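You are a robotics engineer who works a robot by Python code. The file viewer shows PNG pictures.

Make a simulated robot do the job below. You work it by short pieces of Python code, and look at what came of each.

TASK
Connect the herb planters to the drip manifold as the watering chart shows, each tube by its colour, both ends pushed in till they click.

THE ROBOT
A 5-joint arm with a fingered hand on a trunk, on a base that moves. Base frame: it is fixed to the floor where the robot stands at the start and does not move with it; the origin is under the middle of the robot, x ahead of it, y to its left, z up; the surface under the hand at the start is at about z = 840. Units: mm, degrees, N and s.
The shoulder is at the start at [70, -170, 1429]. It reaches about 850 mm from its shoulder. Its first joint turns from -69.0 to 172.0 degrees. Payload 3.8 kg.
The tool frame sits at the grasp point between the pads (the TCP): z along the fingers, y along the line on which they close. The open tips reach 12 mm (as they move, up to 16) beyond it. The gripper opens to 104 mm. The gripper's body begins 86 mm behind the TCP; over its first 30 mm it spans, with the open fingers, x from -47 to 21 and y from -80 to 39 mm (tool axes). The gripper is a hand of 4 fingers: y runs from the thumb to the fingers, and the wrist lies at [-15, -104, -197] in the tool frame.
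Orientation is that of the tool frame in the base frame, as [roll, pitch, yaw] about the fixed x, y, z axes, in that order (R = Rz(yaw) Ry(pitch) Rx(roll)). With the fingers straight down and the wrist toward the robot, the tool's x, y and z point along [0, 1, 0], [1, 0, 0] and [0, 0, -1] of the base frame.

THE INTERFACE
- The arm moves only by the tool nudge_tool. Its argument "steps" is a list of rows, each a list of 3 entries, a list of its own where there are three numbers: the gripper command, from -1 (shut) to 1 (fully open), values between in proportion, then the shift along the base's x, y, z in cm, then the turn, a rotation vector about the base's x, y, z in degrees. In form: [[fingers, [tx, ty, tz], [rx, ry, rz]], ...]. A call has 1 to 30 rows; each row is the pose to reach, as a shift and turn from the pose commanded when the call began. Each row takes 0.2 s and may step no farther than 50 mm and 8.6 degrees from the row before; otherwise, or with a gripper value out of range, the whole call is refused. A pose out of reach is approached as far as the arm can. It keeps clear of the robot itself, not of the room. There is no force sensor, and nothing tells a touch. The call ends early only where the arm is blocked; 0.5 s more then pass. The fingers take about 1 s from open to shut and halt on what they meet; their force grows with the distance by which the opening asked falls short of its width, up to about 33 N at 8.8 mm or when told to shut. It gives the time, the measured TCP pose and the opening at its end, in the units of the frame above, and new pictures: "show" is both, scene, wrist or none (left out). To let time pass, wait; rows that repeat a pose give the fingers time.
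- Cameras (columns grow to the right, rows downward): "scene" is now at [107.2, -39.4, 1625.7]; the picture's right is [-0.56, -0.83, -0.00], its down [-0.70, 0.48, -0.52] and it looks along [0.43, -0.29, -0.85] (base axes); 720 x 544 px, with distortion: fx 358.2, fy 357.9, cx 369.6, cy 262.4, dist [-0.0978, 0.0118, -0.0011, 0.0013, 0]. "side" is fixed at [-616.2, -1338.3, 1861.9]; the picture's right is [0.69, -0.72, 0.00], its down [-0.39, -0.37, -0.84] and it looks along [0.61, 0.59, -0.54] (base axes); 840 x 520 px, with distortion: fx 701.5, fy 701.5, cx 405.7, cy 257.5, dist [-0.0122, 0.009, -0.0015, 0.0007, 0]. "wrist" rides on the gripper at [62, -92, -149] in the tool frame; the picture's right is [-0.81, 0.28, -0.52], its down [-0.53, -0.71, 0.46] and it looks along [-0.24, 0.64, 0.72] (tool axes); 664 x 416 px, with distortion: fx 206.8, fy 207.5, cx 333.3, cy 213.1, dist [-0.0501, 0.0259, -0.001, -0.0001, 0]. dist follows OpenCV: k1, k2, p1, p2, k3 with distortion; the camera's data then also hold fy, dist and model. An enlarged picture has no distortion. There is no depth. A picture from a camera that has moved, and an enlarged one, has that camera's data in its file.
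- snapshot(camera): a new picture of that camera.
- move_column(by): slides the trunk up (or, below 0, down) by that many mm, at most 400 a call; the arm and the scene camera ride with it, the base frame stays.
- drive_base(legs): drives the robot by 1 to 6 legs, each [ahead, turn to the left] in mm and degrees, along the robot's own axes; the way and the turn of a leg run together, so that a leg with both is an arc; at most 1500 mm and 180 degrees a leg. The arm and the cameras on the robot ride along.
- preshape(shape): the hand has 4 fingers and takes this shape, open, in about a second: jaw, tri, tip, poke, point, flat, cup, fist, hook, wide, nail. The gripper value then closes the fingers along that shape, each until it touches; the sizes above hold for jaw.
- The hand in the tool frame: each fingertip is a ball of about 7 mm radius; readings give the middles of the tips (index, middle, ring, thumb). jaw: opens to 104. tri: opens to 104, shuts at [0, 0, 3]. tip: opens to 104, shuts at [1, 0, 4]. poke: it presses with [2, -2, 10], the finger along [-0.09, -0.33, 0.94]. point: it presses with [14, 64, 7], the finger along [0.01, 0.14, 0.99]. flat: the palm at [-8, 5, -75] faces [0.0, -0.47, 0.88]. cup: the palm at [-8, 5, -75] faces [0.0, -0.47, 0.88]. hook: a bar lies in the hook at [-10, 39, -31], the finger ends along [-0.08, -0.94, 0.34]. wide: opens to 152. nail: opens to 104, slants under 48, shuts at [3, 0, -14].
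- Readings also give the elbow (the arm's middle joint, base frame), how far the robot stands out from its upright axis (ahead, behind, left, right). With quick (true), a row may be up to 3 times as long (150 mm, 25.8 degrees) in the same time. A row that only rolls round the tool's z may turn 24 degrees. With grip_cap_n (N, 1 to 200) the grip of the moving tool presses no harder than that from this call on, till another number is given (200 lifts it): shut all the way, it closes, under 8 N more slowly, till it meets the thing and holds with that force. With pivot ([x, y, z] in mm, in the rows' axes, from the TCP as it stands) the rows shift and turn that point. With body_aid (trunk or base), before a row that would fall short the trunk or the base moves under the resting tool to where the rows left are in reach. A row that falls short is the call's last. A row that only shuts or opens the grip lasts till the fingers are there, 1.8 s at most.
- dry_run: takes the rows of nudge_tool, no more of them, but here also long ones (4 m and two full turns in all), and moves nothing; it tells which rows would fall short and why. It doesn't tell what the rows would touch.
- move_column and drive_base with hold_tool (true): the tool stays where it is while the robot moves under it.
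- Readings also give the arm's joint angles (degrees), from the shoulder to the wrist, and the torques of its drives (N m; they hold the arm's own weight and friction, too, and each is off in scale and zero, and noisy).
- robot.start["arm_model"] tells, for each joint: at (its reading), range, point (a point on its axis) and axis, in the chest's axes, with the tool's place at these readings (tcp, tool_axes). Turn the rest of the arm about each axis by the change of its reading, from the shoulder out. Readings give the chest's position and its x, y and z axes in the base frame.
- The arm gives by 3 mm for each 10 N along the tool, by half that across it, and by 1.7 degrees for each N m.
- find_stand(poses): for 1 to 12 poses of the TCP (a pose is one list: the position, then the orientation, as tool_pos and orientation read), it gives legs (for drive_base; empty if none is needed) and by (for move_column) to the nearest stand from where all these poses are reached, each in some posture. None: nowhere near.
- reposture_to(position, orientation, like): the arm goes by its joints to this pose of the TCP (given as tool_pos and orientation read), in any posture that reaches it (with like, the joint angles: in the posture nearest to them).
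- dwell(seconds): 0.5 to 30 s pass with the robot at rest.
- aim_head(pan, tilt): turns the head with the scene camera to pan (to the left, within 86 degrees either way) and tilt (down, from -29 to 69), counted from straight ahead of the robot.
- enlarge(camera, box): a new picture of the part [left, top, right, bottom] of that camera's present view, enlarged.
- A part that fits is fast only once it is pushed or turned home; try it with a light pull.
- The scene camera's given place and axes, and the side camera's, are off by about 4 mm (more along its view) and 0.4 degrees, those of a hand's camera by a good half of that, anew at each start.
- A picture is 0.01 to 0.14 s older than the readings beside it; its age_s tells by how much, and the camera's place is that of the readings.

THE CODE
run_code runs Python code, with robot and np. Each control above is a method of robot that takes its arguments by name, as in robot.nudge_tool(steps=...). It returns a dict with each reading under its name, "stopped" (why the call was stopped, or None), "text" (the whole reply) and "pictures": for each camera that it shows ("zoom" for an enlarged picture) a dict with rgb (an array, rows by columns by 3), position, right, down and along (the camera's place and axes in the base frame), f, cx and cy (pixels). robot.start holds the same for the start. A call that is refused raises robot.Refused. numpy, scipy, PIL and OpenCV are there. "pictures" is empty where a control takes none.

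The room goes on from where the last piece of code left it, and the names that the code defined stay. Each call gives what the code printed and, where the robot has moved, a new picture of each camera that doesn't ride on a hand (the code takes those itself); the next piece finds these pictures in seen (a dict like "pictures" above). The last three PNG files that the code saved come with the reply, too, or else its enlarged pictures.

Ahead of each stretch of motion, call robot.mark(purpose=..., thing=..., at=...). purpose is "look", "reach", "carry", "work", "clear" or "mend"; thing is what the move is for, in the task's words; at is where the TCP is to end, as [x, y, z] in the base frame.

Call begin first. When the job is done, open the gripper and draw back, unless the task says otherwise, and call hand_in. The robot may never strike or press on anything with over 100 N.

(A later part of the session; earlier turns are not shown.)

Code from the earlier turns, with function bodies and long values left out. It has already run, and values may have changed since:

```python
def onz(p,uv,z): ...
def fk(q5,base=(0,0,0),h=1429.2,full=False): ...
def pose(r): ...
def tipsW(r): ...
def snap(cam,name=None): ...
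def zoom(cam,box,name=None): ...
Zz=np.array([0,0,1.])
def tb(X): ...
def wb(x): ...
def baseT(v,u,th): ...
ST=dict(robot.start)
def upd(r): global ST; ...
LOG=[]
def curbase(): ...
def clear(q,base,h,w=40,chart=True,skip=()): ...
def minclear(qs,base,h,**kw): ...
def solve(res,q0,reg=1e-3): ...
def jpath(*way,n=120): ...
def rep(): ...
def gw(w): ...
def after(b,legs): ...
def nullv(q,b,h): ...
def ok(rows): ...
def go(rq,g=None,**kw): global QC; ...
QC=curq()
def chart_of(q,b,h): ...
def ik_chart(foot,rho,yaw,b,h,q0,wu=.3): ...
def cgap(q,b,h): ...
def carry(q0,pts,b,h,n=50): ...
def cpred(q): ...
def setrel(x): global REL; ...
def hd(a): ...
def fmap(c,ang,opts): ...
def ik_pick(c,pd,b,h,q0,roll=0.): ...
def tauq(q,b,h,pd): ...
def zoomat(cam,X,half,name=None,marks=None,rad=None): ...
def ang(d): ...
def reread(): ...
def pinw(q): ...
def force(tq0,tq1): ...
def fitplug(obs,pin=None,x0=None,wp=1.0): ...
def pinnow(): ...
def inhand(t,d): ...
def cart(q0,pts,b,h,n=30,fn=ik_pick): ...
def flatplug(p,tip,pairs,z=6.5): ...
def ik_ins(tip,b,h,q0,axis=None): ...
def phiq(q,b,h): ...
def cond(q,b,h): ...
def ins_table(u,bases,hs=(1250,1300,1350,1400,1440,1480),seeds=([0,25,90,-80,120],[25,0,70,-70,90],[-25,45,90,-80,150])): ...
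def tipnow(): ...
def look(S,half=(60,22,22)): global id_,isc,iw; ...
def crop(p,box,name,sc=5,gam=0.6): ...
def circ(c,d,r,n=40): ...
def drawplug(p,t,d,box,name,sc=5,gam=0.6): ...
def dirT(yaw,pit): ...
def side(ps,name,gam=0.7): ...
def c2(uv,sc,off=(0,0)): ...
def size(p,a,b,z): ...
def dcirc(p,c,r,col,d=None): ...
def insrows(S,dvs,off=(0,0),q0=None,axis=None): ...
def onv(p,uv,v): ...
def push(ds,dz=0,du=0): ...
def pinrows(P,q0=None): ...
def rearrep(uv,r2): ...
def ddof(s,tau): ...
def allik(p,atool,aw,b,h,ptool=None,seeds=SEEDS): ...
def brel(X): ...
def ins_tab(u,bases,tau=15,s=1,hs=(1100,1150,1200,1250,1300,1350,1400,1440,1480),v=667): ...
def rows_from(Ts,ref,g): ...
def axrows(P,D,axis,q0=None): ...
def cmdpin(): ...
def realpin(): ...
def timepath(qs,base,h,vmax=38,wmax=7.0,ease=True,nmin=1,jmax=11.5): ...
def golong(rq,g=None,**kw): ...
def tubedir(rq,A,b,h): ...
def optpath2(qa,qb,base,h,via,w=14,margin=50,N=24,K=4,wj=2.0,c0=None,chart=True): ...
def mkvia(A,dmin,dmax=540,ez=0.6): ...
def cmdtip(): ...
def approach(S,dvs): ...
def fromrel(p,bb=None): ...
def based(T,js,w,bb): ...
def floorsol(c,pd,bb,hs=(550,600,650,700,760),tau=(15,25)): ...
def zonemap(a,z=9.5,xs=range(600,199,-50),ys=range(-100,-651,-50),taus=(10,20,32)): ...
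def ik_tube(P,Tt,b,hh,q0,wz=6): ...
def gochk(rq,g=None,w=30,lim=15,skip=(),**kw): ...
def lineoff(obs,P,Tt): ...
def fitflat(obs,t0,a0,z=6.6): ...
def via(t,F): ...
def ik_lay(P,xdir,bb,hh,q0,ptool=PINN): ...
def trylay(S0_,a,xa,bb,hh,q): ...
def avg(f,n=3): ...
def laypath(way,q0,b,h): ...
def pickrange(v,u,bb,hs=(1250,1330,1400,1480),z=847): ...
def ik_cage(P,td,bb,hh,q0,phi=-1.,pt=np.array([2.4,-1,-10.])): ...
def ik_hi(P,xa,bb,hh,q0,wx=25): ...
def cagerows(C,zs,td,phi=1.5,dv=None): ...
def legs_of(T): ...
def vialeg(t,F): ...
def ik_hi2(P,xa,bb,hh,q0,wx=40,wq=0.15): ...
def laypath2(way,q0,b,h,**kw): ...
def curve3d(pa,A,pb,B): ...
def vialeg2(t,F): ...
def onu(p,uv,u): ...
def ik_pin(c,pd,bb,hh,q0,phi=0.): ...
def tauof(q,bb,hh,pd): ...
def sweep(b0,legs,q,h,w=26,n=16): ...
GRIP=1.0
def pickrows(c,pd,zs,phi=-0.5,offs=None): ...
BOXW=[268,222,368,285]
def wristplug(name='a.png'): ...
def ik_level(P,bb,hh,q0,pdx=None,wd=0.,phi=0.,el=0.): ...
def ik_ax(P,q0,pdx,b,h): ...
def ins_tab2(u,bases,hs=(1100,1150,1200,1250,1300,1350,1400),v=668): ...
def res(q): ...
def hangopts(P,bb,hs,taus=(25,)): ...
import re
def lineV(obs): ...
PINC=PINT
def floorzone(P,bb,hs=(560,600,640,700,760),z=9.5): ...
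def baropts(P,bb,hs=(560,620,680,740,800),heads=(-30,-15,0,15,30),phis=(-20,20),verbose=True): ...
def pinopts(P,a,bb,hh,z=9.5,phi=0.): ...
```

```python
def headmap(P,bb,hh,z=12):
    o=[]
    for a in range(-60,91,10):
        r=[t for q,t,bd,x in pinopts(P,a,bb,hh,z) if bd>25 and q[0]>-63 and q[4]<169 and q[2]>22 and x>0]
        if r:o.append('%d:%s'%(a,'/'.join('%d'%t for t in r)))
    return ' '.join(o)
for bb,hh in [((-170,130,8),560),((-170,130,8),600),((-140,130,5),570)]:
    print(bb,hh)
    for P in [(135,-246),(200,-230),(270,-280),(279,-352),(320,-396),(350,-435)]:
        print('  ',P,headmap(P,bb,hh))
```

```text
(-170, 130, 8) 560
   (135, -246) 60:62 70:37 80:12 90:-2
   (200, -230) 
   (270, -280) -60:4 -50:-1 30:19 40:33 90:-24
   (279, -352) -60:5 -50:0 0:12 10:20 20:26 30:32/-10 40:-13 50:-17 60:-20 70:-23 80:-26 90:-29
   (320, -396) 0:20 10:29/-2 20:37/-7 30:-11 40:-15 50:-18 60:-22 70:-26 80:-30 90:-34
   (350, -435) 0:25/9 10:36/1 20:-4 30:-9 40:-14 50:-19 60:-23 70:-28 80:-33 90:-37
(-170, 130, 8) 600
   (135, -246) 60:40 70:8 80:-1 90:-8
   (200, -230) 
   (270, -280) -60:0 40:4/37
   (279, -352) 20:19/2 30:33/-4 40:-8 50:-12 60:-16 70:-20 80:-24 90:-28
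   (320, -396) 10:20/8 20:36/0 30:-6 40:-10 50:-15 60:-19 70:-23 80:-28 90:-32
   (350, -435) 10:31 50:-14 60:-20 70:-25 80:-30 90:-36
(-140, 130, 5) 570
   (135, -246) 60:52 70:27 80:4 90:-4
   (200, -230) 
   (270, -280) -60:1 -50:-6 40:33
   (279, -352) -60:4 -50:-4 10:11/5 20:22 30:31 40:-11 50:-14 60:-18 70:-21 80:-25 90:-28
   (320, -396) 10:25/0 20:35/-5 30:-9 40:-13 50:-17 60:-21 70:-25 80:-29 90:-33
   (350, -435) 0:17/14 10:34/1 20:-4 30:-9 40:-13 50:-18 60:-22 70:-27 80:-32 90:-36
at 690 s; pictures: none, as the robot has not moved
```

```python
def ik_tau(P,tau,bq,hh,q0,phi=0.,el=0.,pt=None):
    D=ddof(1,tau);pt=PINC if pt is None else pt
    def res(q):
        T=fk(q,bq,hh);return np.r_[T[:3,3]+T[:3,:3]@pt-P,100*(T[2,1]-np.sin(np.radians(phi))),100*((T[:3,:3]@D)[2]-np.sin(np.radians(el)))]
    q,e=solve(res,np.array(q0,float));T,js=fk(q,bq,hh,True)
    return q,e,ang(T[:3,:3]@D),based(T,js,22,bq)[0].min()
for bb in [(-170,140,12),(-170,150,20),(-170,180,20),(-170,120,20),(-130,140,15)]:
    bq=baseT(*bb);print(bb)
    for hh in (560,590,620):
        for ta in (18,28):
            a=ik_tau(wb([135,-246,9.5]),ta,bq,hh,[-40,45,85,5,90]);c=ik_tau(wb([315,-390,12]),ta,bq,hh,[-10,45,65,-55,135]);m=ik_tau(wb([245,-265,20]),ta,bq,hh,[-25,45,80,-30,115])
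            print('  h%d tau%d'%(hh,ta),*['| %s e%.0f hd%.0f b%d'%(x[0].round().astype(int),x[1],x[2],x[3]) for x in (a,m,c)])
```

```text
(-170, 140, 12)
  h560 tau18 | [-54  60  88   9  80] e0 hd90 b83 | [-36  51  97 -37 106] e0 hd42 b85 | [  4  40  62 -73 126] e0 hd-23 b38
  h560 tau28 | [-51  56  82  18  89] e0 hd82 b98 | [-39  54  86  -8 105] e0 hd56 b115 | [-15  47  71 -43 124] e0 hd5 b74
  h590 tau18 | [-49  51  86   2  80] e0 hd78 b76 | [-31  46  90 -32  98] e0 hd44 b76 | [ -2  40  60 -55 115] e0 hd-5 b55
  h590 tau28 | [-47  49  79  13  88] e0 hd73 b84 | [-33  47  82 -11 101] e0 hd50 b94 | [-12  44  61 -29 115] e0 hd14 b76
  h620 tau18 | [-43  44  82  -1  79] e0 hd70 b74 | [-27  41  82 -27  92] e0 hd44 b68 | [ -1  39  51 -39 105] e0 hd8 b69
  h620 tau28 | [-42  42  75  11  87] e0 hd66 b78 | [-29  42  75 -10  97] e0 hd47 b79 | [ -6  41  49 -18 108] e0 hd18 b77
(-170, 150, 20)
  h560 tau18 | [-59  61  76  29  73] e0 hd108 b134 | [-37  50 100 -67 139] e0 hd7 b72 | [-31  56  64 -18 120] e9 hd33 b136
  h560 tau28 | [-55  57  70  35  84] e0 hd96 b143 | [ -13   36   88 -102  167] e0 hd-49 b13 | [-31  55  66 -25 136] e0 hd18 b129
  h590 tau18 | [-54  53  74  22  76] e0 hd96 b115 | [-23  39  90 -82 144] e0 hd-18 b42 | [-21  49  60 -32 121] e8 hd17 b110
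  h590 tau28 | [-50  50  67  31  85] e0 hd87 b128 | [  -6   33   76 -101  171] e1 hd-57 b9 | [-10  44  59 -58 145] e1 hd-21 b76
  h620 tau18 | [-48  47  71  18  76] e0 hd86 b101 | [-37  49  73  -5  95] e0 hd62 b123 | [ 12  39  30 -60 136] e0 hd-34 b96
  h620 tau28 | [-45  44  63  28  85] e0 hd79 b115 | [-35  47  64  10  99] e0 hd62 b122 | [-15  45  42  -8 117] e0 hd22 b105
(-170, 180, 20)
  h560 tau18 | [-57  60  70  33  75] e0 hd105 b158 | [-43  56  96 -54 140] e0 hd15 b102 | [-28  56  58 -16 121] e11 hd30 b131
  h560 tau28 | [-53  56  63  40  86] e0 hd93 b156 | [-24  42  92 -88 161] e0 hd-31 b50 | [-28  55  57 -17 134] e2 hd19 b126
  h590 tau18 | [-52  54  68  26  77] e0 hd94 b140 | [-32  46  90 -63 138] e0 hd1 b79 | [-18  49  53 -30 121] e10 hd13 b107
  h590 tau28 | [-49  50  60  35  87] e0 hd84 b138 | [-11  36  77 -94 167] e0 hd-49 b29 | [-18  49  53 -29 134] e1 hd4 b105
  h620 tau18 | [-47  47  65  22  79] e0 hd84 b126 | [-19  38  79 -76 144] e0 hd-21 b57 | [ 14  41  21 -48 128] e0 hd-27 b110
  h620 tau28 | [-43  45  56  32  88] e0 hd76 b121 | [ -2  33  63 -92 171] e1 hd-60 b32 | [-10  45  35 -11 121] e0 hd12 b102
(-170, 120, 20)
  h560 tau18 | [-59  61  83  23  72] e0 hd109 b107 | [-23  39  99 -91 145] e0 hd-17 b31 | [-33  57  70 -21 119] e7 hd36 b139
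  h560 tau28 | [-56  57  76  31  83] e0 hd98 b118 | [  -8   32   86 -109  171] e2 hd-56 b-8 | [-28  52  75 -45 142] e0 hd4 b110
  h590 tau18 | [-54  53  80  17  74] e0 hd97 b88 | [-13  33  87 -97 153] e0 hd-36 b13 | [-22  48  67 -38 122] e6 hd17 b106
  h590 tau28 | [-51  49  74  26  83] e0 hd88 b102 | [-41  52  74  10  98] e0 hd71 b133 | [ -9  42  63 -66 148] e3 hd-26 b64
  h620 tau18 | [-49  46  77  13  74] e0 hd87 b74 | [-38  47  78  -8  92] e0 hd64 b109 | [  9  38  39 -68 140] e0 hd-36 b78
  h620 tau28 | [-46  43  69  23  83] e0 hd80 b90 | [-36  46  69   7  96] e0 hd64 b113 | [-18  45  47  -6 114] e0 hd30 b107
(-130, 140, 15)
  h560 tau18 | [-60  61  83  23  70] e0 hd106 b103 | [ -18   36   98 -100  150] e0 hd-34 b12 | [-32  56  74 -25 119] e6 hd31 b134
  h560 tau28 | [-57  57  77  31  81] e0 hd94 b113 | [  -9   31   88 -111  171] e4 hd-61 b-14 | [-14  44  75 -72 148] e0 hd-27 b60
  h590 tau18 | [-55  52  81  17  73] e0 hd93 b83 | [-44  54  84  -4  92] e0 hd70 b125 | [ 26  37  22 -80 152] e0 hd-67 b115
  h590 tau28 | [-52  49  74  26  82] e0 hd84 b97 | [-42  52  76   9  97] e0 hd68 b128 | [-26  50  60  -9 117] e0 hd30 b117
  h620 tau18 | [-50  45  77  13  73] e0 hd83 b69 | [-38  47  80  -8  90] e0 hd62 b103 | [-10  41  60 -52 125] e0 hd-7 b79
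  h620 tau28 | [-47  43  70  24  82] e0 hd76 b84 | [-37  45  72   6  95] e0 hd61 b107 | [-19  45  51  -6 112] e0 hd28 b105
at 690 s; pictures: none, as the robot has not moved
```

```python
b,h=curbase()
legs=[[-186,-1.5]]
print(sweep(b,legs,QC,h,w=30))
bq=after(b,legs);HF=590
qp,e,hd_,bd=ik_tau(wb([135,-246,60]),30,bq,HF,[-47,49,79,13,88]);print(qp.round(),e,hd_,bd)
path=optpath2(QC,qp,bq,h,None,w=28,margin=50,K=2)
rq=timepath(path,bq,h,vmax=42,wmax=8.4);print(len(rq),minclear(rq,bq,h,w=28))
print([tb(fk(q,bq,h)[:3,3]).round().tolist() for q in rq[::2]])
print(min(min(v[0] for v in clear(qp,bq,hh,w=28).values()) for hh in np.linspace(h,HF,20)),min(based(*fk(qp,bq,hh,True),28,bq)[0].min() for hh in np.linspace(h,HF,20)))
```

```text
({'table': (91, 10), 'plR': (51, 7), 'plL': (280, 0), 'man': (106, 9), 'plantsR': (74, 7), 'plantsL': (279, 0), 'legR': (159, 7), 'legL': (507, 17), 'barR': (714, 10), 'barL': (931, 12), 'legR2': (254, 7), 'chart': (171, 10)}, (array([-167.,  136.]), np.float64(11.4)))
[-54.  61.  83.  24.  89.] 7.597479570357932e-06 88.02281718771516 107.99777450271131
14 {'table': (50, 7), 'plR': (246, 4), 'plL': (397, 4), 'man': (260, 4), 'plantsR': (252, 4), 'plantsL': (415, 4), 'legR': (143, 7), 'legL': (511, 4), 'barR': (580, 7), 'barL': (776, 7), 'legR2': (398, 7), 'chart': (361, 4)}
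[[416.0, -411.0, 930.0], [381.0, -386.0, 870.0], [346.0, -357.0, 815.0], [311.0, -330.0, 769.0], [268.0, -304.0, 733.0], [209.0, -277.0, 709.0], [147.0, -253.0, 701.0]]
257 107.99777450271131
at 690 s; pictures: none, as the robot has not moved
```

```python
robot.mark(purpose='reach',thing='blue tube: its near plug on the floor',at=wb([135,-246,13]).round().tolist())
upd(robot.drive_base(legs=legs));rep();b,h=curbase()
qp,e,hd_,bd=ik_tau(wb([135,-246,45]),36,b,HF,[-47,49,79,13,88]);print(qp.round(),e,hd_,bd)
path=optpath2(QC,qp,b,h,None,w=28,margin=55,K=2)
rq=timepath(path,b,h,vmax=42,wmax=8.4);print(len(rq),minclear(rq,b,h,w=28)['table'])
gochk(rq,g=gw(27),w=28,lim=30)
upd(robot.move_column(by=-400));rep()
iw=snap('wrist','a.png');isc=zoomat('scene',wb([280,-380,0]),110,'b.png')
```

```text
t 691.9 tcp(tab) [ 424.2 -415.5  948.2] w 29.8 q [ 16.7  55.2  83.9 -90.1  93.7] base(tab) [-166.2  136.7] th 11.49 h 1226.9 | fk err [ 0.4 -0.1 -0.1] [-0.  0.  0.]
[-50.  54.  78.  26.  94.] 1.0345826266436383e-05 78.59302517513925 108.59748873828568
14 (54, 7)
would fall short: row 10, 11, 12, 13, 14 (row 10: the arm can't take that pose from this posture; short by 33.0 mm and 7.0 degrees; no clear posture reaches the last pose from here; with body_aid the robot looks for a place from which the rows are in reach)
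fingertips at the last pose, as now bent (base frame): [[42.0, -293.0, 684.0], [0.0, -309.0, 721.0], [-12.0, -322.0, 718.0], [6.0, -269.0, 685.0]]
Traceback (most recent call last):
  File "code154", line 9, in gochk
    return golong(rq,g,**kw)
  File "code135", line 17, in golong
    for ix in np.array_split(np.arange(n),k): r=go(rq[ix],g=g[ix],**kw)
                                                ~~^^^^^^^^^^^^^^^^^^^^^
  File "code48", line 18, in go
    b,h=curbase();r=run(rq,g,ref=fk(QC,b,h),**kw)
                    ~~~^^^^^^^^^^^^^^^^^^^^^^^^^^
  File "code48", line 12, in run
    print(d['text']);raise RuntimeError('short')
                     ^^^^^^^^^^^^^^^^^^^^^^^^^^^
RuntimeError: short
at 692 s; pictures: scene, side
```

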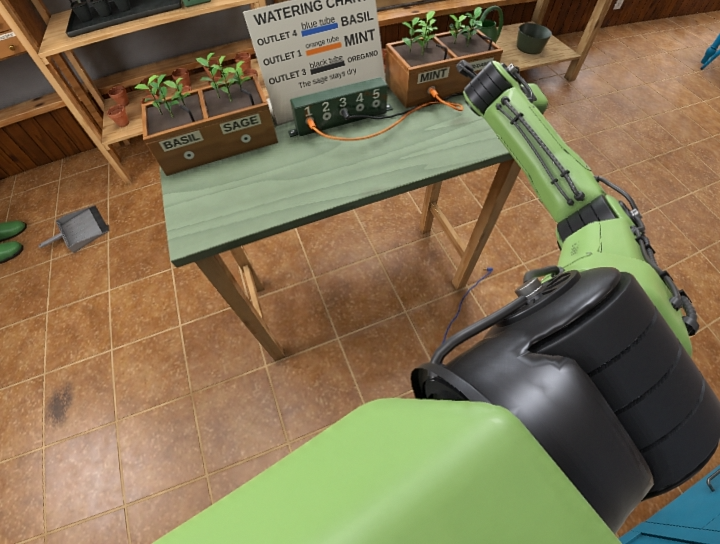

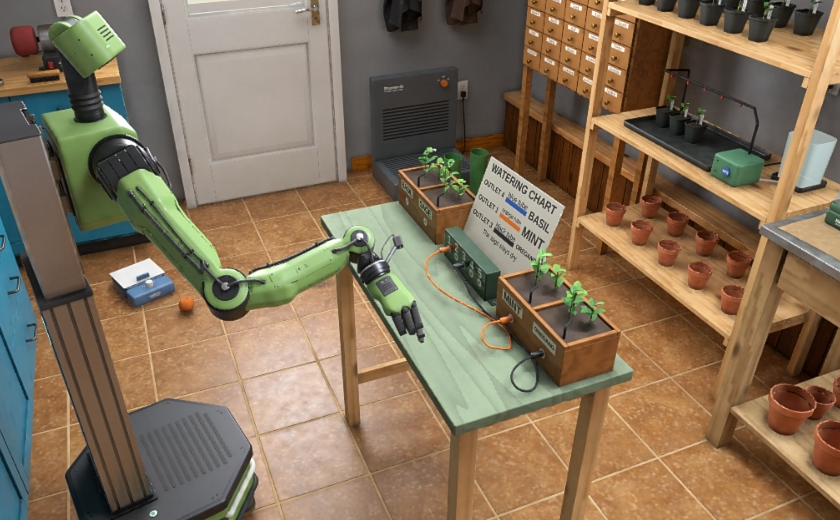

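```python
print(rq.round())
def dry(q,qa=None):
    b,h=curbase();qs=np.linspace(QC,q,14)[1:]
    d=robot.dry_run(steps=rows_from([fk(x,b,h) for x in qs],fk(QC,b,h),[GRIP]*len(qs)))
    return 'ok' if 'every row is in reach' in d['text'] else d['text'].split('\n')[0][:150]
for q in ([-47,49,79,13,88],[-47,49,79,0,88],[-47,49,79,-10,88],[-47,49,79,-20,88],[-35,40,79,13,88],[-35,40,79,0,70],[-35,36,94,-28,62],[-34,35,61,10,78],[-22,28,45,9,63]):
    print(q,dry(np.array(q,float)))
```

```text
[[ 11.  56.  87. -88.  96.]
 [  2.  57.  91. -84.  99.]
 [ -8.  59.  96. -78. 102.]
 [-16.  61.  98. -71. 105.]
 [-24.  62.  99. -62. 106.]
 [-29.  63.  98. -51. 107.]
 [-34.  64.  97. -41. 108.]
 [-38.  64.  94. -29. 107.]
 [-41.  63.  91. -18. 106.]
 [-44.  62.  88.  -7. 104.]
 [-46.  60.  85.   4. 101.]
 [-48.  57.  81.  15.  98.]
 [-49.  55.  79.  23.  95.]
 [-50.  54.  78.  26.  94.]]
[-47, 49, 79, 13, 88] ok
[-47, 49, 79, 0, 88] ok
[-47, 49, 79, -10, 88] ok
[-47, 49, 79, -20, 88] ok
[-35, 40, 79, 13, 88] ok
[-35, 40, 79, 0, 70] ok
[-35, 36, 94, -28, 62] ok
[-34, 35, 61, 10, 78] ok
[-22, 28, 45, 9, 63] ok
at 692 s; pictures: scene, side
```

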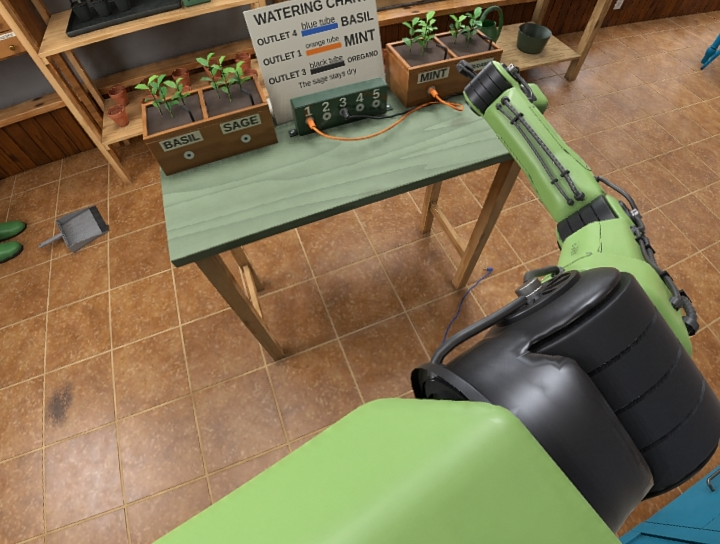

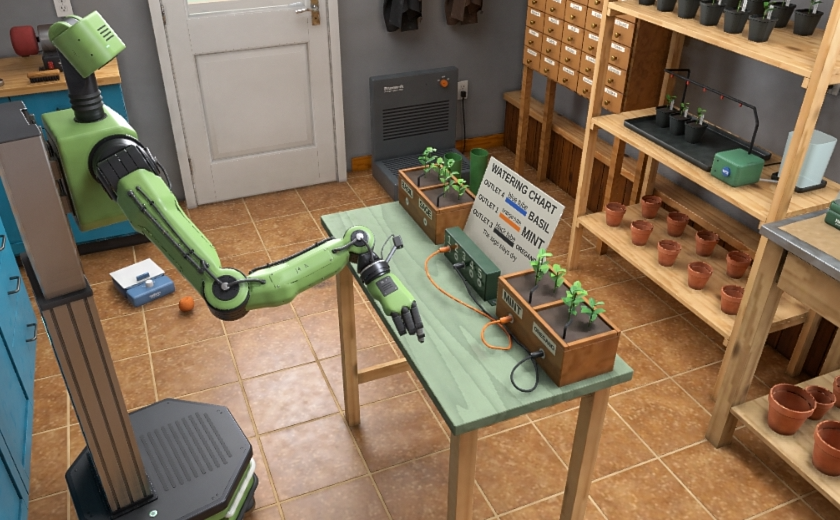

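```python
for q in ([-50,54,78,26,94],[-50,54,78,13,88],[-50,49,79,13,88],[-47,54,79,13,88],[-47,49,79,22,92],[-47,49,79,26,94],[-44,62,88,-7,104],[-44,55,88,-7,104],[-48,52,79,18,90],[-55,45,79,13,88]):
    print(q,dry(np.array(q,float)))
```

```text
[-50, 54, 78, 26, 94] would fall short: row 12, 13 (row 12: the arm can't take that pose from this posture; short by 37.0 mm and 5.0 degrees; no clear posture reaches the l
[-50, 54, 78, 13, 88] would fall short: row 13 (row 13: the arm can't take that pose from this posture; short by 36.0 mm and 4.0 degrees; no clear posture reaches the last 
[-50, 49, 79, 13, 88] ok
[-47, 54, 79, 13, 88] would fall short: row 13 (row 13: the arm can't take that pose from this posture; short by 34.0 mm and 4.0 degrees; no clear posture reaches the last 
[-47, 49, 79, 22, 92] would fall short: row 13 (row 13: the arm can't take that pose from this posture; short by 49.0 mm and 6.0 degrees; no clear posture reaches the last 
[-47, 49, 79, 26, 94] would fall short: row 13 (row 13: the arm can't take that pose from this posture; short by 49.0 mm and 6.0 degrees; no clear posture reaches the last 
[-44, 62, 88, -7, 104] ok
[-44, 55, 88, -7, 104] ok
[-48, 52, 79, 18, 90] would fall short: row 13 (row 13: the arm can't take that pose from this posture; short by 48.0 mm and 6.0 degrees; no clear posture reaches the last 
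[-55, 45, 79, 13, 88] would fall short: row 13 (row 13: the arm can't take that pose from this posture; short by 45.0 mm and 4.0 degrees; no clear posture reaches the last
at 692 s; pictures: scene, side
```

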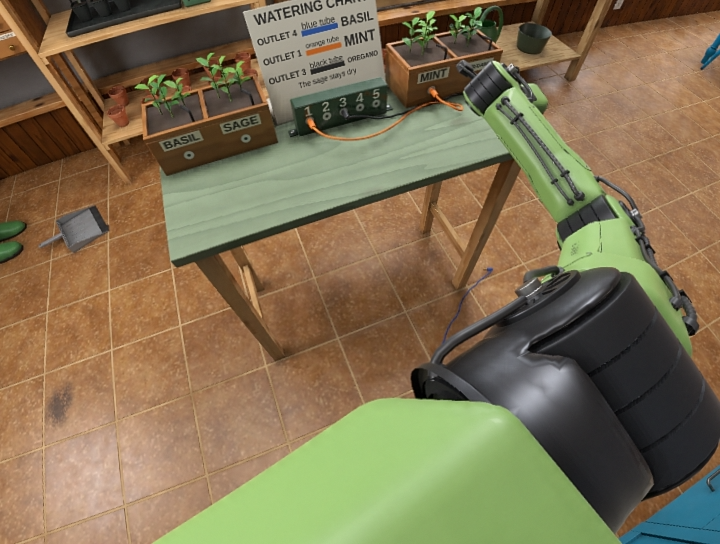

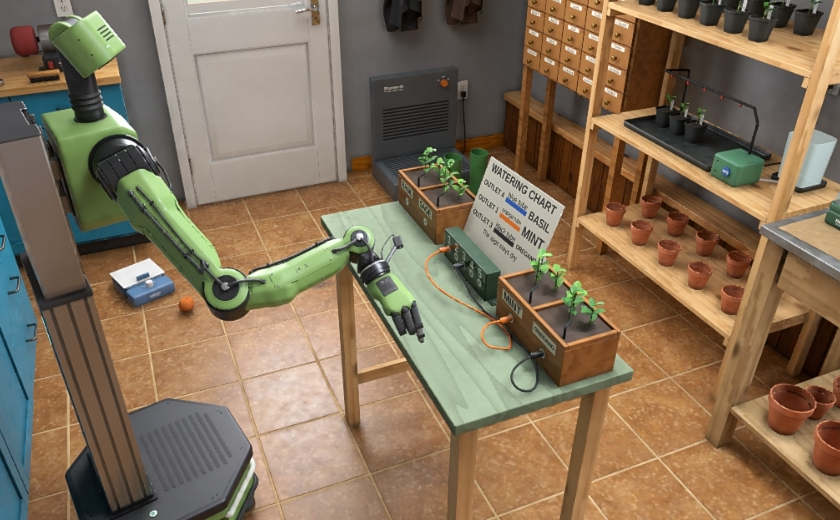

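```python
def dry2(way,n=28,full=False):
    b,h=curbase();qs=jpath(QC,*way,n=n+1)[1:]
    d=robot.dry_run(steps=rows_from([fk(x,b,h) for x in qs],fk(QC,b,h),[GRIP]*len(qs)))
    if 'every row is in reach' in d['text']: return 'ok '+(d['text'] if full else '')
    k=int(re.search(r'row (\d+)',d['text']).group(1));return str(qs[k-1].round())+(d['text'] if full else d['text'].split('\n')[0][17:260])
for q in ([-50,54,78,26,94],[-47,54,79,13,88],[-47,49,79,26,94],[-55,45,79,13,88]):
    print(q,dry2([q]));print('    via',dry2([[-30,40,80,0,80],q]))
print(dry2([[-47,49,79,13,88]],full=True))
print(ST['joint angles'] if 'joint angles' in ST else ST.keys())
```

```text
[-50, 54, 78, 26, 94] [-43.  54.  79.  14.  94.] row 25, 26, 27 (row 25: the arm can't take that pose from this posture; short by 24.0 mm and 3.0 degrees; no clear posture reaches the last pose from here; with body_aid the robot looks for a place from which the rows are in reach)
    via [-47.  51.  78.  23.  91.] row 27 (row 27: the arm can't take that pose from this posture; short by 11.0 mm and 1.0 degrees; no clear posture reaches the last pose from here; with body_aid the robot looks for a place from which the rows are in reach)
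[-47, 54, 79, 13, 88] ok 
    via ok 
[-47, 49, 79, 26, 94] [-40.  50.  79.  14.  94.] row 25, 26, 27 (row 25: the arm can't take that pose from this posture; short by 13.0 mm and 1.0 degrees; no clear posture reaches the last pose from here; with body_aid the robot looks for a place from which the rows are in reach)
    via ok 
[-55, 45, 79, 13, 88] ok 
    via ok 
ok every row is in reach
fingertips at the last pose, as now bent (base frame): [[34.0, -304.0, 647.0], [-6.0, -312.0, 689.0], [-19.0, -323.0, 688.0], [1.0, -277.0, 648.0]]
[16.7, 55.2, 0.0, 83.9, 0.0, -90.1, 93.7]
at 692 s; pictures: scene, side
```

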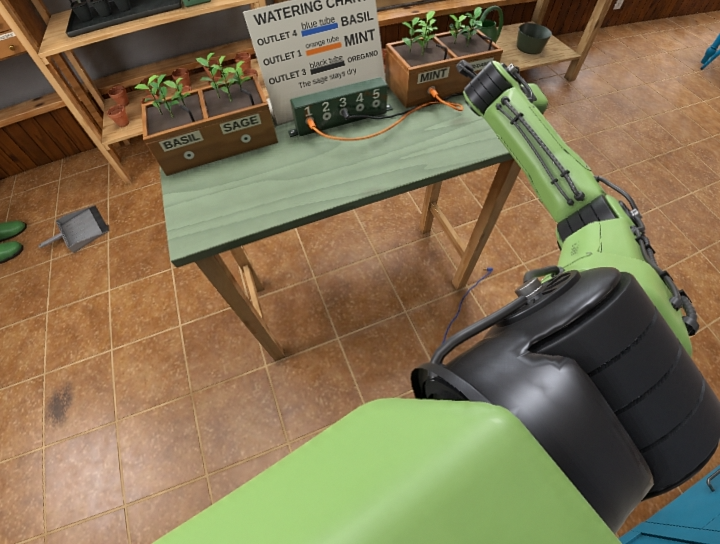

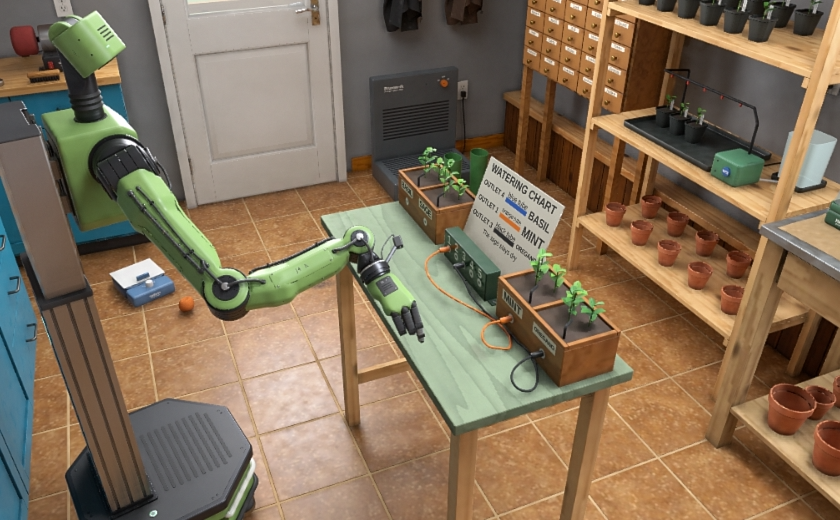

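```python
b,h=curbase();HF=600
qp,e,hd_,bd=ik_tau(wb([135,-246,9.5]),26,b,HF,[-47,49,79,13,88]);print(qp.round(),e,hd_,bd)
path=jpath(QC,[-14,50,92,-52,92],qp)
rq=timepath(path,b,h,vmax=42,wmax=8.4);print(len(rq),minclear(rq,b,h,w=28)['table'])
print([tb(fk(q,b,h)[:3,3]).round().tolist() for q in rq[::2]])
gochk(rq,g=gw(27),w=28,lim=30)
upd(robot.move_column(by=-400));rep()
iw=snap('wrist','a.png');isc=zoomat('scene',wb([280,-380,0]),110,'b.png')
```

```text
[-46.  47.  81.   9.  86.] 4.532288945581201e-06 71.14108361270173 77.09090910490913
14 (9, 7)
[[427.0, -405.0, 928.0], [419.0, -367.0, 863.0], [392.0, -327.0, 797.0], [347.0, -293.0, 738.0], [287.0, -266.0, 690.0], [215.0, -250.0, 656.0], [147.0, -248.0, 641.0]]
Traceback (most recent call last):
  File "code356", line 7, in <module>
    gochk(rq,g=gw(27),w=28,lim=30)
    ~~~~~^^^^^^^^^^^^^^^^^^^^^^^^^
  File "code154", line 8, in gochk
    assert not bad,bad
           ^^^^^^^
AssertionError: {'table': (6, 7)}
at 692 s; pictures: none, as the robot has not moved
```

```python
path=jpath(QC,[-8,57,96,-78,98],[-30,54,98,-45,95],qp)
rq=timepath(path,b,h,vmax=42,wmax=8.4);print(len(rq),minclear(path,b,h,w=28)['table'])
print([tb(fk(q,b,h)[:3,3]).round().tolist() for q in rq[::2]])
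gochk(rq,g=gw(27),w=28,lim=35)
upd(robot.move_column(by=-400));rep()
iw=snap('wrist','a.png');isc=zoomat('scene',wb([280,-380,0]),110,'b.png')
```

```text
14 (50, 7)
[[415.0, -409.0, 930.0], [381.0, -379.0, 871.0], [342.0, -357.0, 805.0], [305.0, -317.0, 746.0], [263.0, -268.0, 703.0], [198.0, -248.0, 663.0], [144.0, -248.0, 642.0]]
t 695.4 tcp(tab) [ 135.2 -248.5  640. ] w 29.8 q [-45.8  46.6  80.3  10.   84.9] base(tab) [-166.6  137. ] th 11.52 h 1228.8 | fk err [-0.6  0.8  1.3] [-0.1  0.1  0. ]
  q-QC [-0.  -0.  -0.3  0.7 -0.9] lag(tab) [-0.7 -0.1  0. ]
t 700.5 tcp(tab) [ 136.3 -250.5  241.1] w 29.8 q [-45.9  46.9  80.5   9.9  85.2] base(tab) [-166.7  137.1] th 11.52 h 827.7 | fk err [-0.1  2.5  0.4] [ 0.  -0.  -0.2]
at 700 s; pictures: scene, side, a.png, b.png
```

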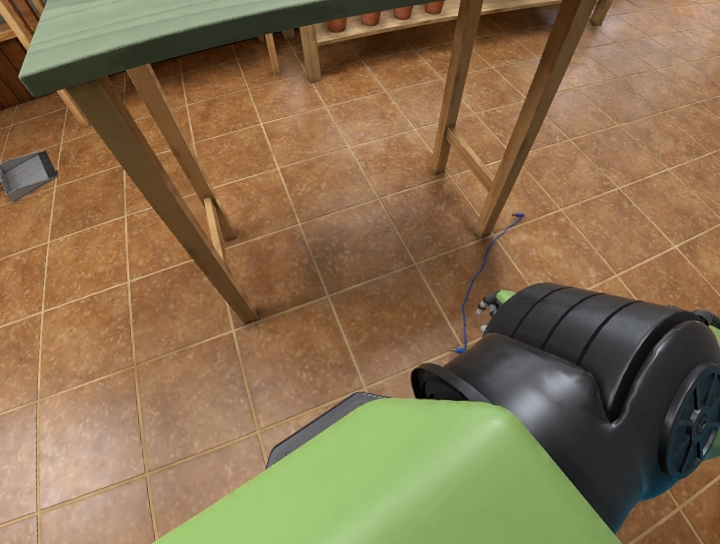

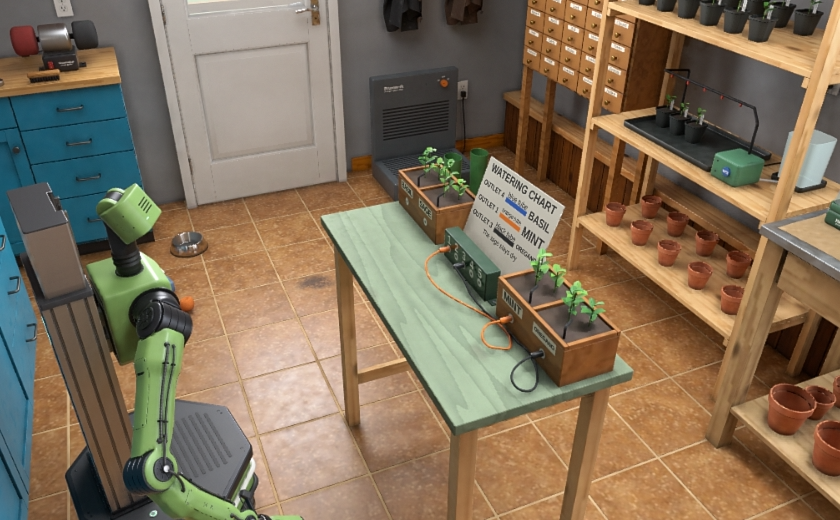

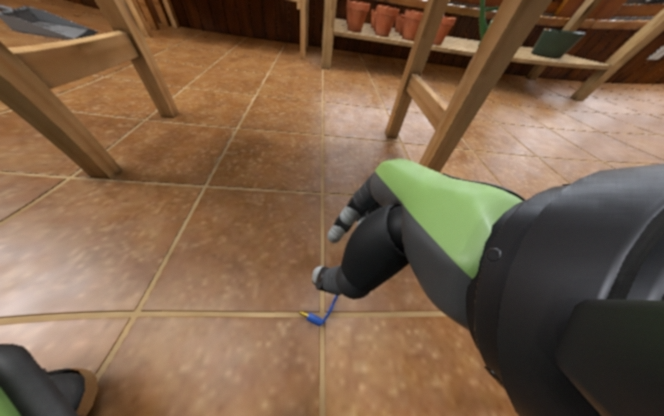

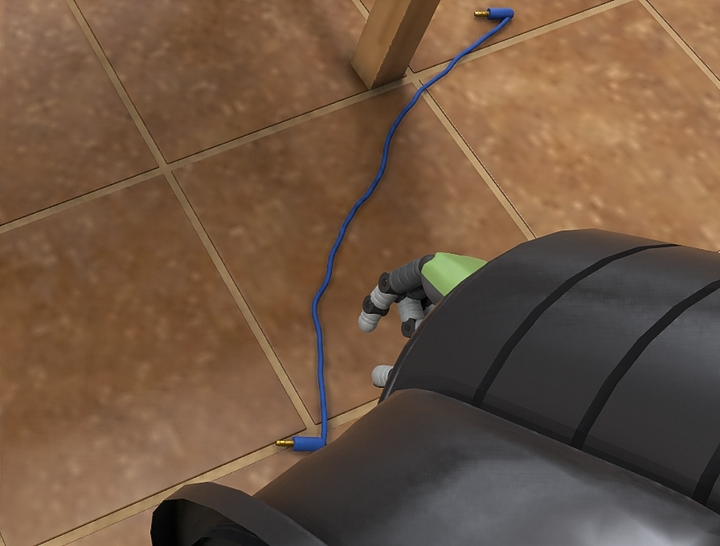

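```python
pts_=[(325,443),(324,420),(322,395),(320,365),(319,335),(315,315),(316,300),(326,283),(329,270),(331,254),(340,238),(346,222),(357,205),(372,190),(381,172),(385,152),(391,130),(403,113),(416,100),(423,86),(445,73),(456,58),(473,48),(492,32),(510,20)]
BLU=np.array([tb(onz(isc,uv,2.5))[:2] for uv in pts_]);sB=np.r_[0,np.cumsum(np.linalg.norm(np.diff(BLU,axis=0),axis=1))]
for p_,s_,d_ in zip(BLU,sB,np.diff(BLU,axis=0)):print('s%.0f'%s_,p_.round(),'dir %.0f'%np.degrees(np.arctan2(d_[1],d_[0])))
print(sB[-1],BLU[-1],tb(onz(isc,(474,14),6.6)))
zw=zoomat('wrist',wb([141,-235,6]),30,'a.png');zs=zoomat('scene',wb([141,-235,6]),16,'b.png')
```

```text
s0 [ 132. -265.] dir -28
s22 [ 152. -275.] dir -26
s47 [ 174. -286.] dir -27
s77 [ 200. -300.] dir -29
s108 [ 228. -315.] dir -20
s129 [ 248. -322.] dir -34
s146 [ 261. -332.] dir -57
s168 [ 274. -350.] dir -42
s184 [ 285. -361.] dir -37
s202 [ 300. -372.] dir -56
s224 [ 312. -390.] dir -49
s245 [ 326. -406.] dir -59
s270 [ 339. -427.] dir -69
s296 [ 349. -451.] dir -54
s322 [ 364. -472.] dir -42
s348 [ 384. -490.] dir -45
s379 [ 405. -511.] dir -60
s407 [ 419. -535.] dir -68
s432 [ 429. -558.] dir -54
s454 [ 442. -576.] dir -80
s487 [ 447. -609.] dir -61
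s514 [ 460. -632.] dir -80
s540 [ 465. -658.] dir -72
s576 [ 476. -692.] dir -77
605.9731460233487 [ 482.2 -721.7] [ 503.7 -685.1    6.6]
at 700 s; pictures: a.png, b.png
```

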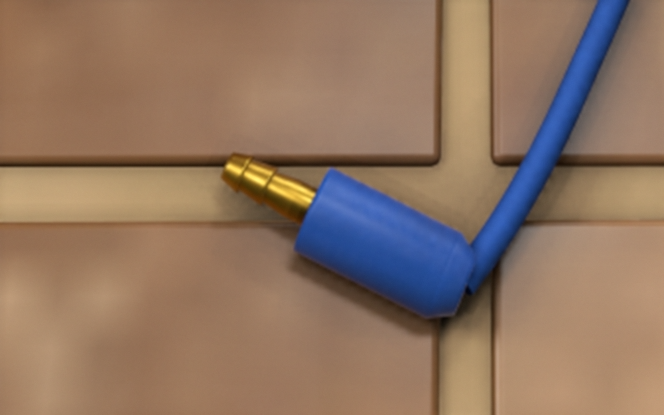

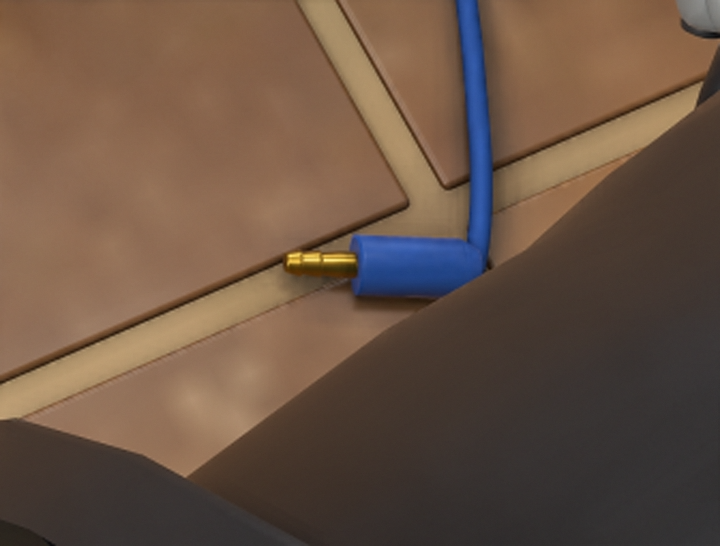

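```python
tp,pd,e=fitflat([(zw,'tip',(228,167)),(zw,'front',(312,211)),(zw,'side',(332,169)),(zw,'side',(458,231)),(zw,'side',(296,252)),(zw,'side',(425,317))],onz(zw,(228,167),6.6),dirT(64,0));print(tb(tp),ang(pd),e)
t2,d2,e=fitflat([(zs,'tip',(284,263)),(zs,'front',(354,266)),(zs,'side',(362,236)),(zs,'side',(465,240)),(zs,'side',(362,295)),(zs,'side',(430,298))],tp,pd);print(tb(t2),ang(d2),e)
b,h=curbase();cP=tp-pd*32;print(tb(cP))
for hh in (590,600,615):
  for ta in (22,28,34):
    q,e,hd_,bd=ik_tau(cP+Zz*3,ta,b,hh,QC);qb,eb,hb,bdb=ik_tau(wb([364,-472,14]),18,b,hh,[0,40,55,-55,115]);print(hh,ta,q.round(),'hd %.0f'%hd_,dry2([q],n=3),'| B',qb.round(),'e%.0f hd %.0f'%(eb,hb))
```

```text
[ 146.4 -218.2    6.6] 65.49882454035193 0.1091848011476701
[ 148.8 -220.9    6.6] 65.010069746542 0.06304048358624895
[ 133.1 -247.3    6.6]
590 22 [-48.  50.  84.   6.  83.] hd 76 ok  | B [ 27.  41.  10. -21.  90.] e6 hd 4
590 28 [-47.  49.  80.  13.  88.] hd 73 ok  | B [ 27.  41.  10. -21.  90.] e6 hd 4
590 34 [-45.  47.  75.  20.  91.] hd 70 ok  | B [ 27.  41.  10. -21.  90.] e6 hd 4
600 22 [-47.  48.  83.   5.  83.] hd 73 ok  | B [ 26.  41.  11. -18.  89.] e11 hd 6
600 28 [-45.  46.  79.  12.  87.] hd 71 ok  | B [ 26.  41.  11. -18.  89.] e11 hd 6
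600 34 [-44.  45.  74.  20.  91.] hd 68 ok  | B [ 26.  41.  11. -18.  89.] e11 hd 6
615 22 [-44.  44.  81.   4.  82.] hd 70 ok  | B [ 24.  41.  11. -15.  89.] e20 hd 9
615 28 [-43.  43.  76.  11.  86.] hd 67 ok  | B [ 24.  41.  11. -15.  89.] e20 hd 9
615 34 [-41.  42.  71.  19.  90.] hd 65 ok  | B [ 24.  41.  11. -15.  89.] e20 hd 9
at 700 s; pictures: scene, side
```

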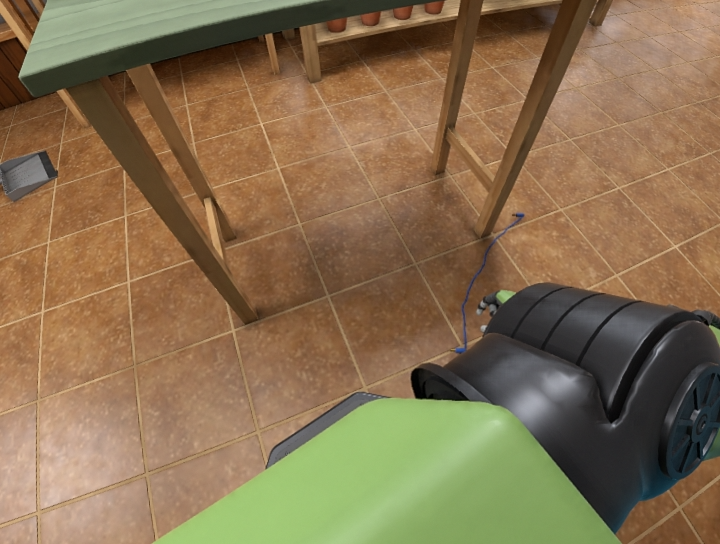

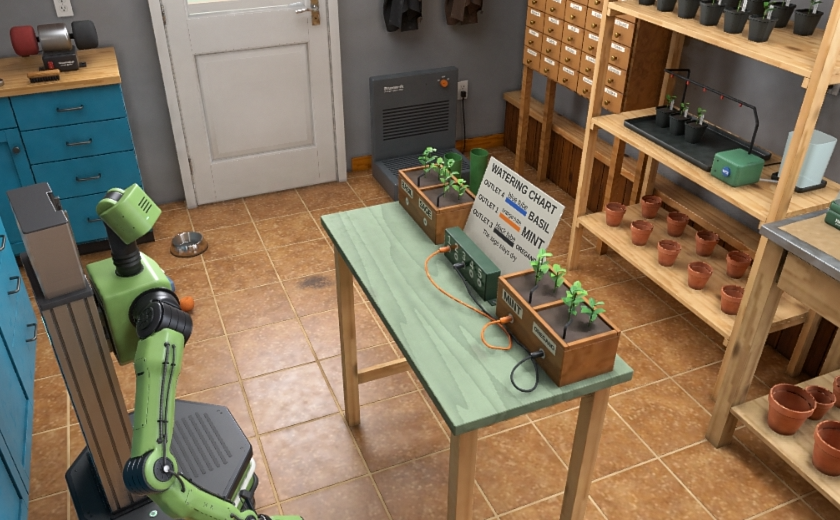

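```python
def tubeat(s): 
    p=np.array([np.interp(s,sB,BLU[:,k]) for k in (0,1)]);d=np.array([np.interp(s+14,sB,BLU[:,k])-np.interp(s-14,sB,BLU[:,k]) for k in (0,1)]);return p,np.degrees(np.arctan2(d[1],d[0]))
for hh in (555,570,585):
    print('h',hh,[(ta,round(ik_tau(cP+Zz*3,ta,b,hh,QC)[2])) for ta in (24,30,36)])
    for s_ in (200,235,260,290,320):
        p_,a_=tubeat(s_);o=[]
        for ta in (16,21,26):
            qb,eb,hb,bdb=ik_tau(wb([*p_,14]),ta,b,hh,[0,40,55,-55,115]);o.append('tau%d %s e%.0f cross %.0f b%d'%(ta,qb.round().astype(int),eb,hb-a_,bdb))
        print('   s',s_,p_.round(),'%.0f'%a_,' | '.join(o))
```

```text
h 555 [(24, 87), (30, 83), (36, 79)]
   s 200 [ 298. -371.] -45 tau16 [  7  38  64 -88 135] e0 cross 7 b33 | tau21 [ -8  42  77 -72 129] e0 cross 30 b44 | tau26 [-19  47  80 -49 126] e0 cross 51 b78
   s 235 [ 319. -398.] -51 tau16 [  9  40  58 -78 125] e0 cross 22 b46 | tau21 [  0  42  66 -70 126] e0 cross 32 b43 | tau26 [ -9  45  71 -56 126] e0 cross 45 b60
   s 260 [ 334. -418.] -60 tau16 [ 11  41  52 -71 120] e0 cross 36 b60 | tau21 [  5  42  59 -65 123] e0 cross 42 b46 | tau26 [ -3  44  64 -55 125] e0 cross 50 b56
   s 290 [ 346. -446.] -64 tau16 [ 16  42  42 -61 113] e0 cross 45 b80 | tau21 [ 10  42  48 -58 118] e0 cross 47 b64 | tau26 [  4  44  53 -52 122] e0 cross 52 b56
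   s 320 [ 363. -470.] -48 tau16 [ 23  43  28 -47 102] e0 cross 37 b108 | tau21 [ 18  43  35 -47 110] e0 cross 36 b90 | tau26 [ 12  44  40 -43 115] e0 cross 38 b74
h 570 [(24, 81), (30, 78), (36, 74)]
   s 200 [ 298. -371.] -45 tau16 [ -1  39  69 -76 125] e0 cross 25 b36 | tau21 [-11  43  75 -60 123] e0 cross 41 b57 | tau26 [-20  47  75 -39 120] e0 cross 58 b83
   s 235 [ 319. -398.] -51 tau16 [  5  40  59 -70 120] e0 cross 32 b43 | tau21 [ -3  42  65 -61 122] e0 cross 40 b51 | tau26 [-10  45  68 -46 122] e0 cross 52 b66
   s 260 [ 334. -418.] -60 tau16 [  9  40  51 -64 116] e0 cross 43 b60 | tau21 [  3  42  57 -57 119] e0 cross 48 b52 | tau26 [ -4  44  60 -47 120] e0 cross 57 b61
   s 290 [ 346. -446.] -64 tau16 [ 15  41  40 -55 109] e0 cross 51 b83 | tau21 [ 10  42  45 -51 115] e0 cross 52 b67 | tau26 [  4  43  49 -44 118] e0 cross 58 b61
   s 320 [ 363. -470.] -48 tau16 [ 26  42  20 -38  96] e0 cross 43 b122 | tau21 [ 20  42  28 -39 105] e0 cross 41 b101 | tau26 [ 14  43  34 -35 111] e0 cross 42 b84
h 585 [(24, 76), (30, 73), (36, 71)]
   s 200 [ 298. -371.] -45 tau16 [ -5  40  69 -65 118] e0 cross 37 b48 | tau21 [-13  43  72 -50 117] e0 cross 50 b66 | tau26 [-18  45  71 -33 115] e0 cross 62 b83
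   s 235 [ 319. -398.] -51 tau16 [  3  40  58 -61 115] e0 cross 40 b50 | tau21 [ -4  42  62 -52 117] e0 cross 48 b58 | tau26 [-10  44  63 -38 117] e0 cross 58 b70
   s 260 [ 334. -418.] -60 tau16 [  8  40  49 -56 111] e0 cross 50 b63 | tau21 [  2  41  54 -50 114] e0 cross 55 b58 | tau26 [ -3  43  55 -39 116] e0 cross 62 b65
   s 290 [ 346. -446.] -64 tau16 [ 16  41  36 -47 105] e0 cross 57 b90 | tau21 [ 10  41  41 -44 110] e0 cross 58 b75 | tau26 [  5  42  44 -36 113] e0 cross 62 b65
   s 320 [ 363. -470.] -48 tau16 [ 29  42  10 -24  88] e3 cross 51 b141 | tau21 [ 27  41  11 -23  95] e0 cross 48 b133 | tau26 [ 19  42  23 -25 104] e0 cross 47 b104
at 700 s; pictures: none, as the robot has not moved
```

```python
HF=572;cP=tp-pd*31.5
q,e,hd_,bd=ik_tau(cP+Zz*3,30,b,HF,QC);print(q.round(1),e,hd_,bd)
go(np.linspace(QC,q,4)[1:],g=gw(25))
upd(robot.move_column(by=HF+32-curbase()[1]));rep()
print(tb(tipsW(ST))[[0,3]],tb(pinnow()-cP))
zw=zoomat('wrist',cP+pd*8,50,'a.png',np.array([tp,cP]))
```

```text
[-49.3  52.3  80.6  17.8  89.4] 6.806743182585104e-06 77.14525209402628 91.74381611859644
t 701.4 tcp(tab) [ 134.1 -249.5  268.5] w 23.8 q [-49.5  52.5  80.9  17.8  88.9] base(tab) [-166.7  137. ] th 11.52 h 827.7 | fk err [-0.2  0.8  0.6] [-0.  -0.1 -0. ]
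  q-QC [-0.2  0.2  0.3  0.  -0.5] lag(tab) [-0.2  0.7  0.9]
t 704.4 tcp(tab) [ 133.  -249.7   45.1] w 24.3 q [-49.1  51.9  80.5  17.8  88.3] base(tab) [-165.5  136.9] th 11.52 h 605.7 | fk err [ 1.7 -0.3 -0.3] [ 0.1 -0.   0.1]
[[ 151.8 -251.6   41.7]
 [ 113.7 -243.7   41.8]] [-0.6 -0.9 35.1]
at 704 s; pictures: scene, side, a.png
```

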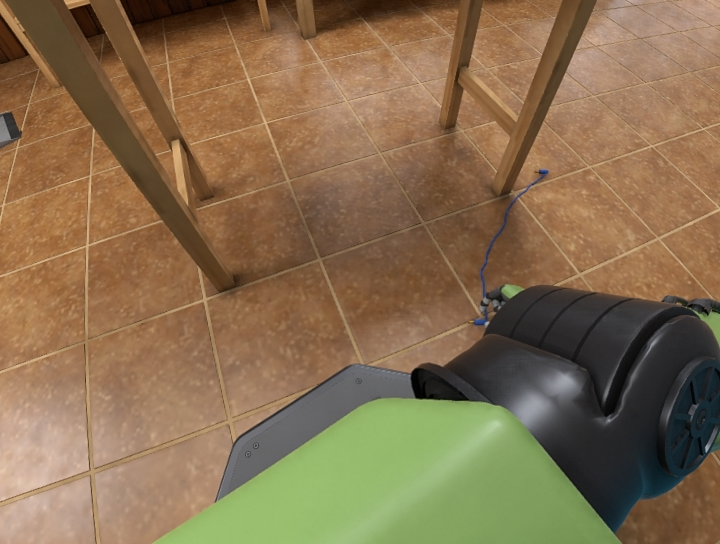

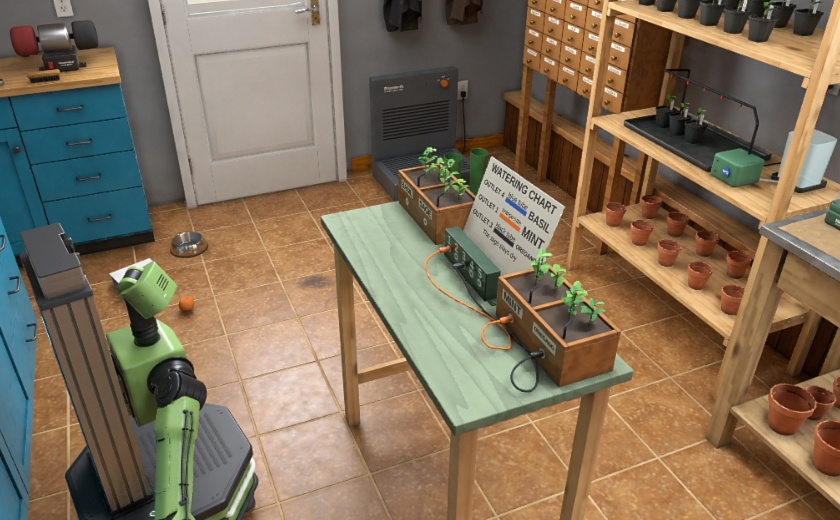

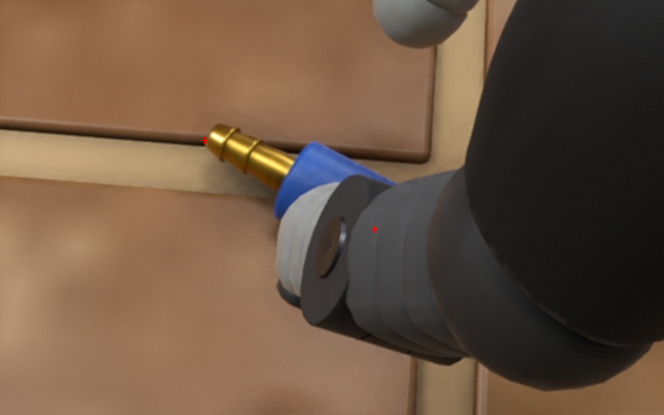

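```python
t2,d2,e=fitflat([(zw,'tip',(211,136)),(zw,'front',(295,180)),(zw,'side',(316,143)),(zw,'side',(390,182)),(zw,'side',(277,216))],tp,pd);print(tb(t2),ang(d2),e)
tp=(tp+2*t2)/3;cP=tp-pd*31.5
upd(robot.move_column(by=-28.5));rep()
tq0=ST['joint torques'];print(tb(tipsW(ST))[[0,3]],tb(pinnow()-cP),tq0)
zw=zoom('wrist',BOXW,'a.png');zs=zoomat('scene',cP,18,'b.png')
```

```text
[ 147.4 -219.1    6.6] 65.22296311907908 0.15057421069141827
t 705.4 tcp(tab) [ 133.2 -249.2   16.6] w 24.3 q [-49.4  52.3  80.7  17.9  88.7] base(tab) [-167.6  136.5] th 11.52 h 575.6 | fk err [-1.2 -0.  -0.5] [-0.  0.  0.]
[[ 152.1 -251.1   13.1]
 [ 114.  -243.4   13.4]] [-1.   0.2  6.7] [-1.75, 9.76, -0.15, 0.84, 0.09, 0.63, -0.01]
at 705 s; pictures: scene, side, a.png, b.png
```

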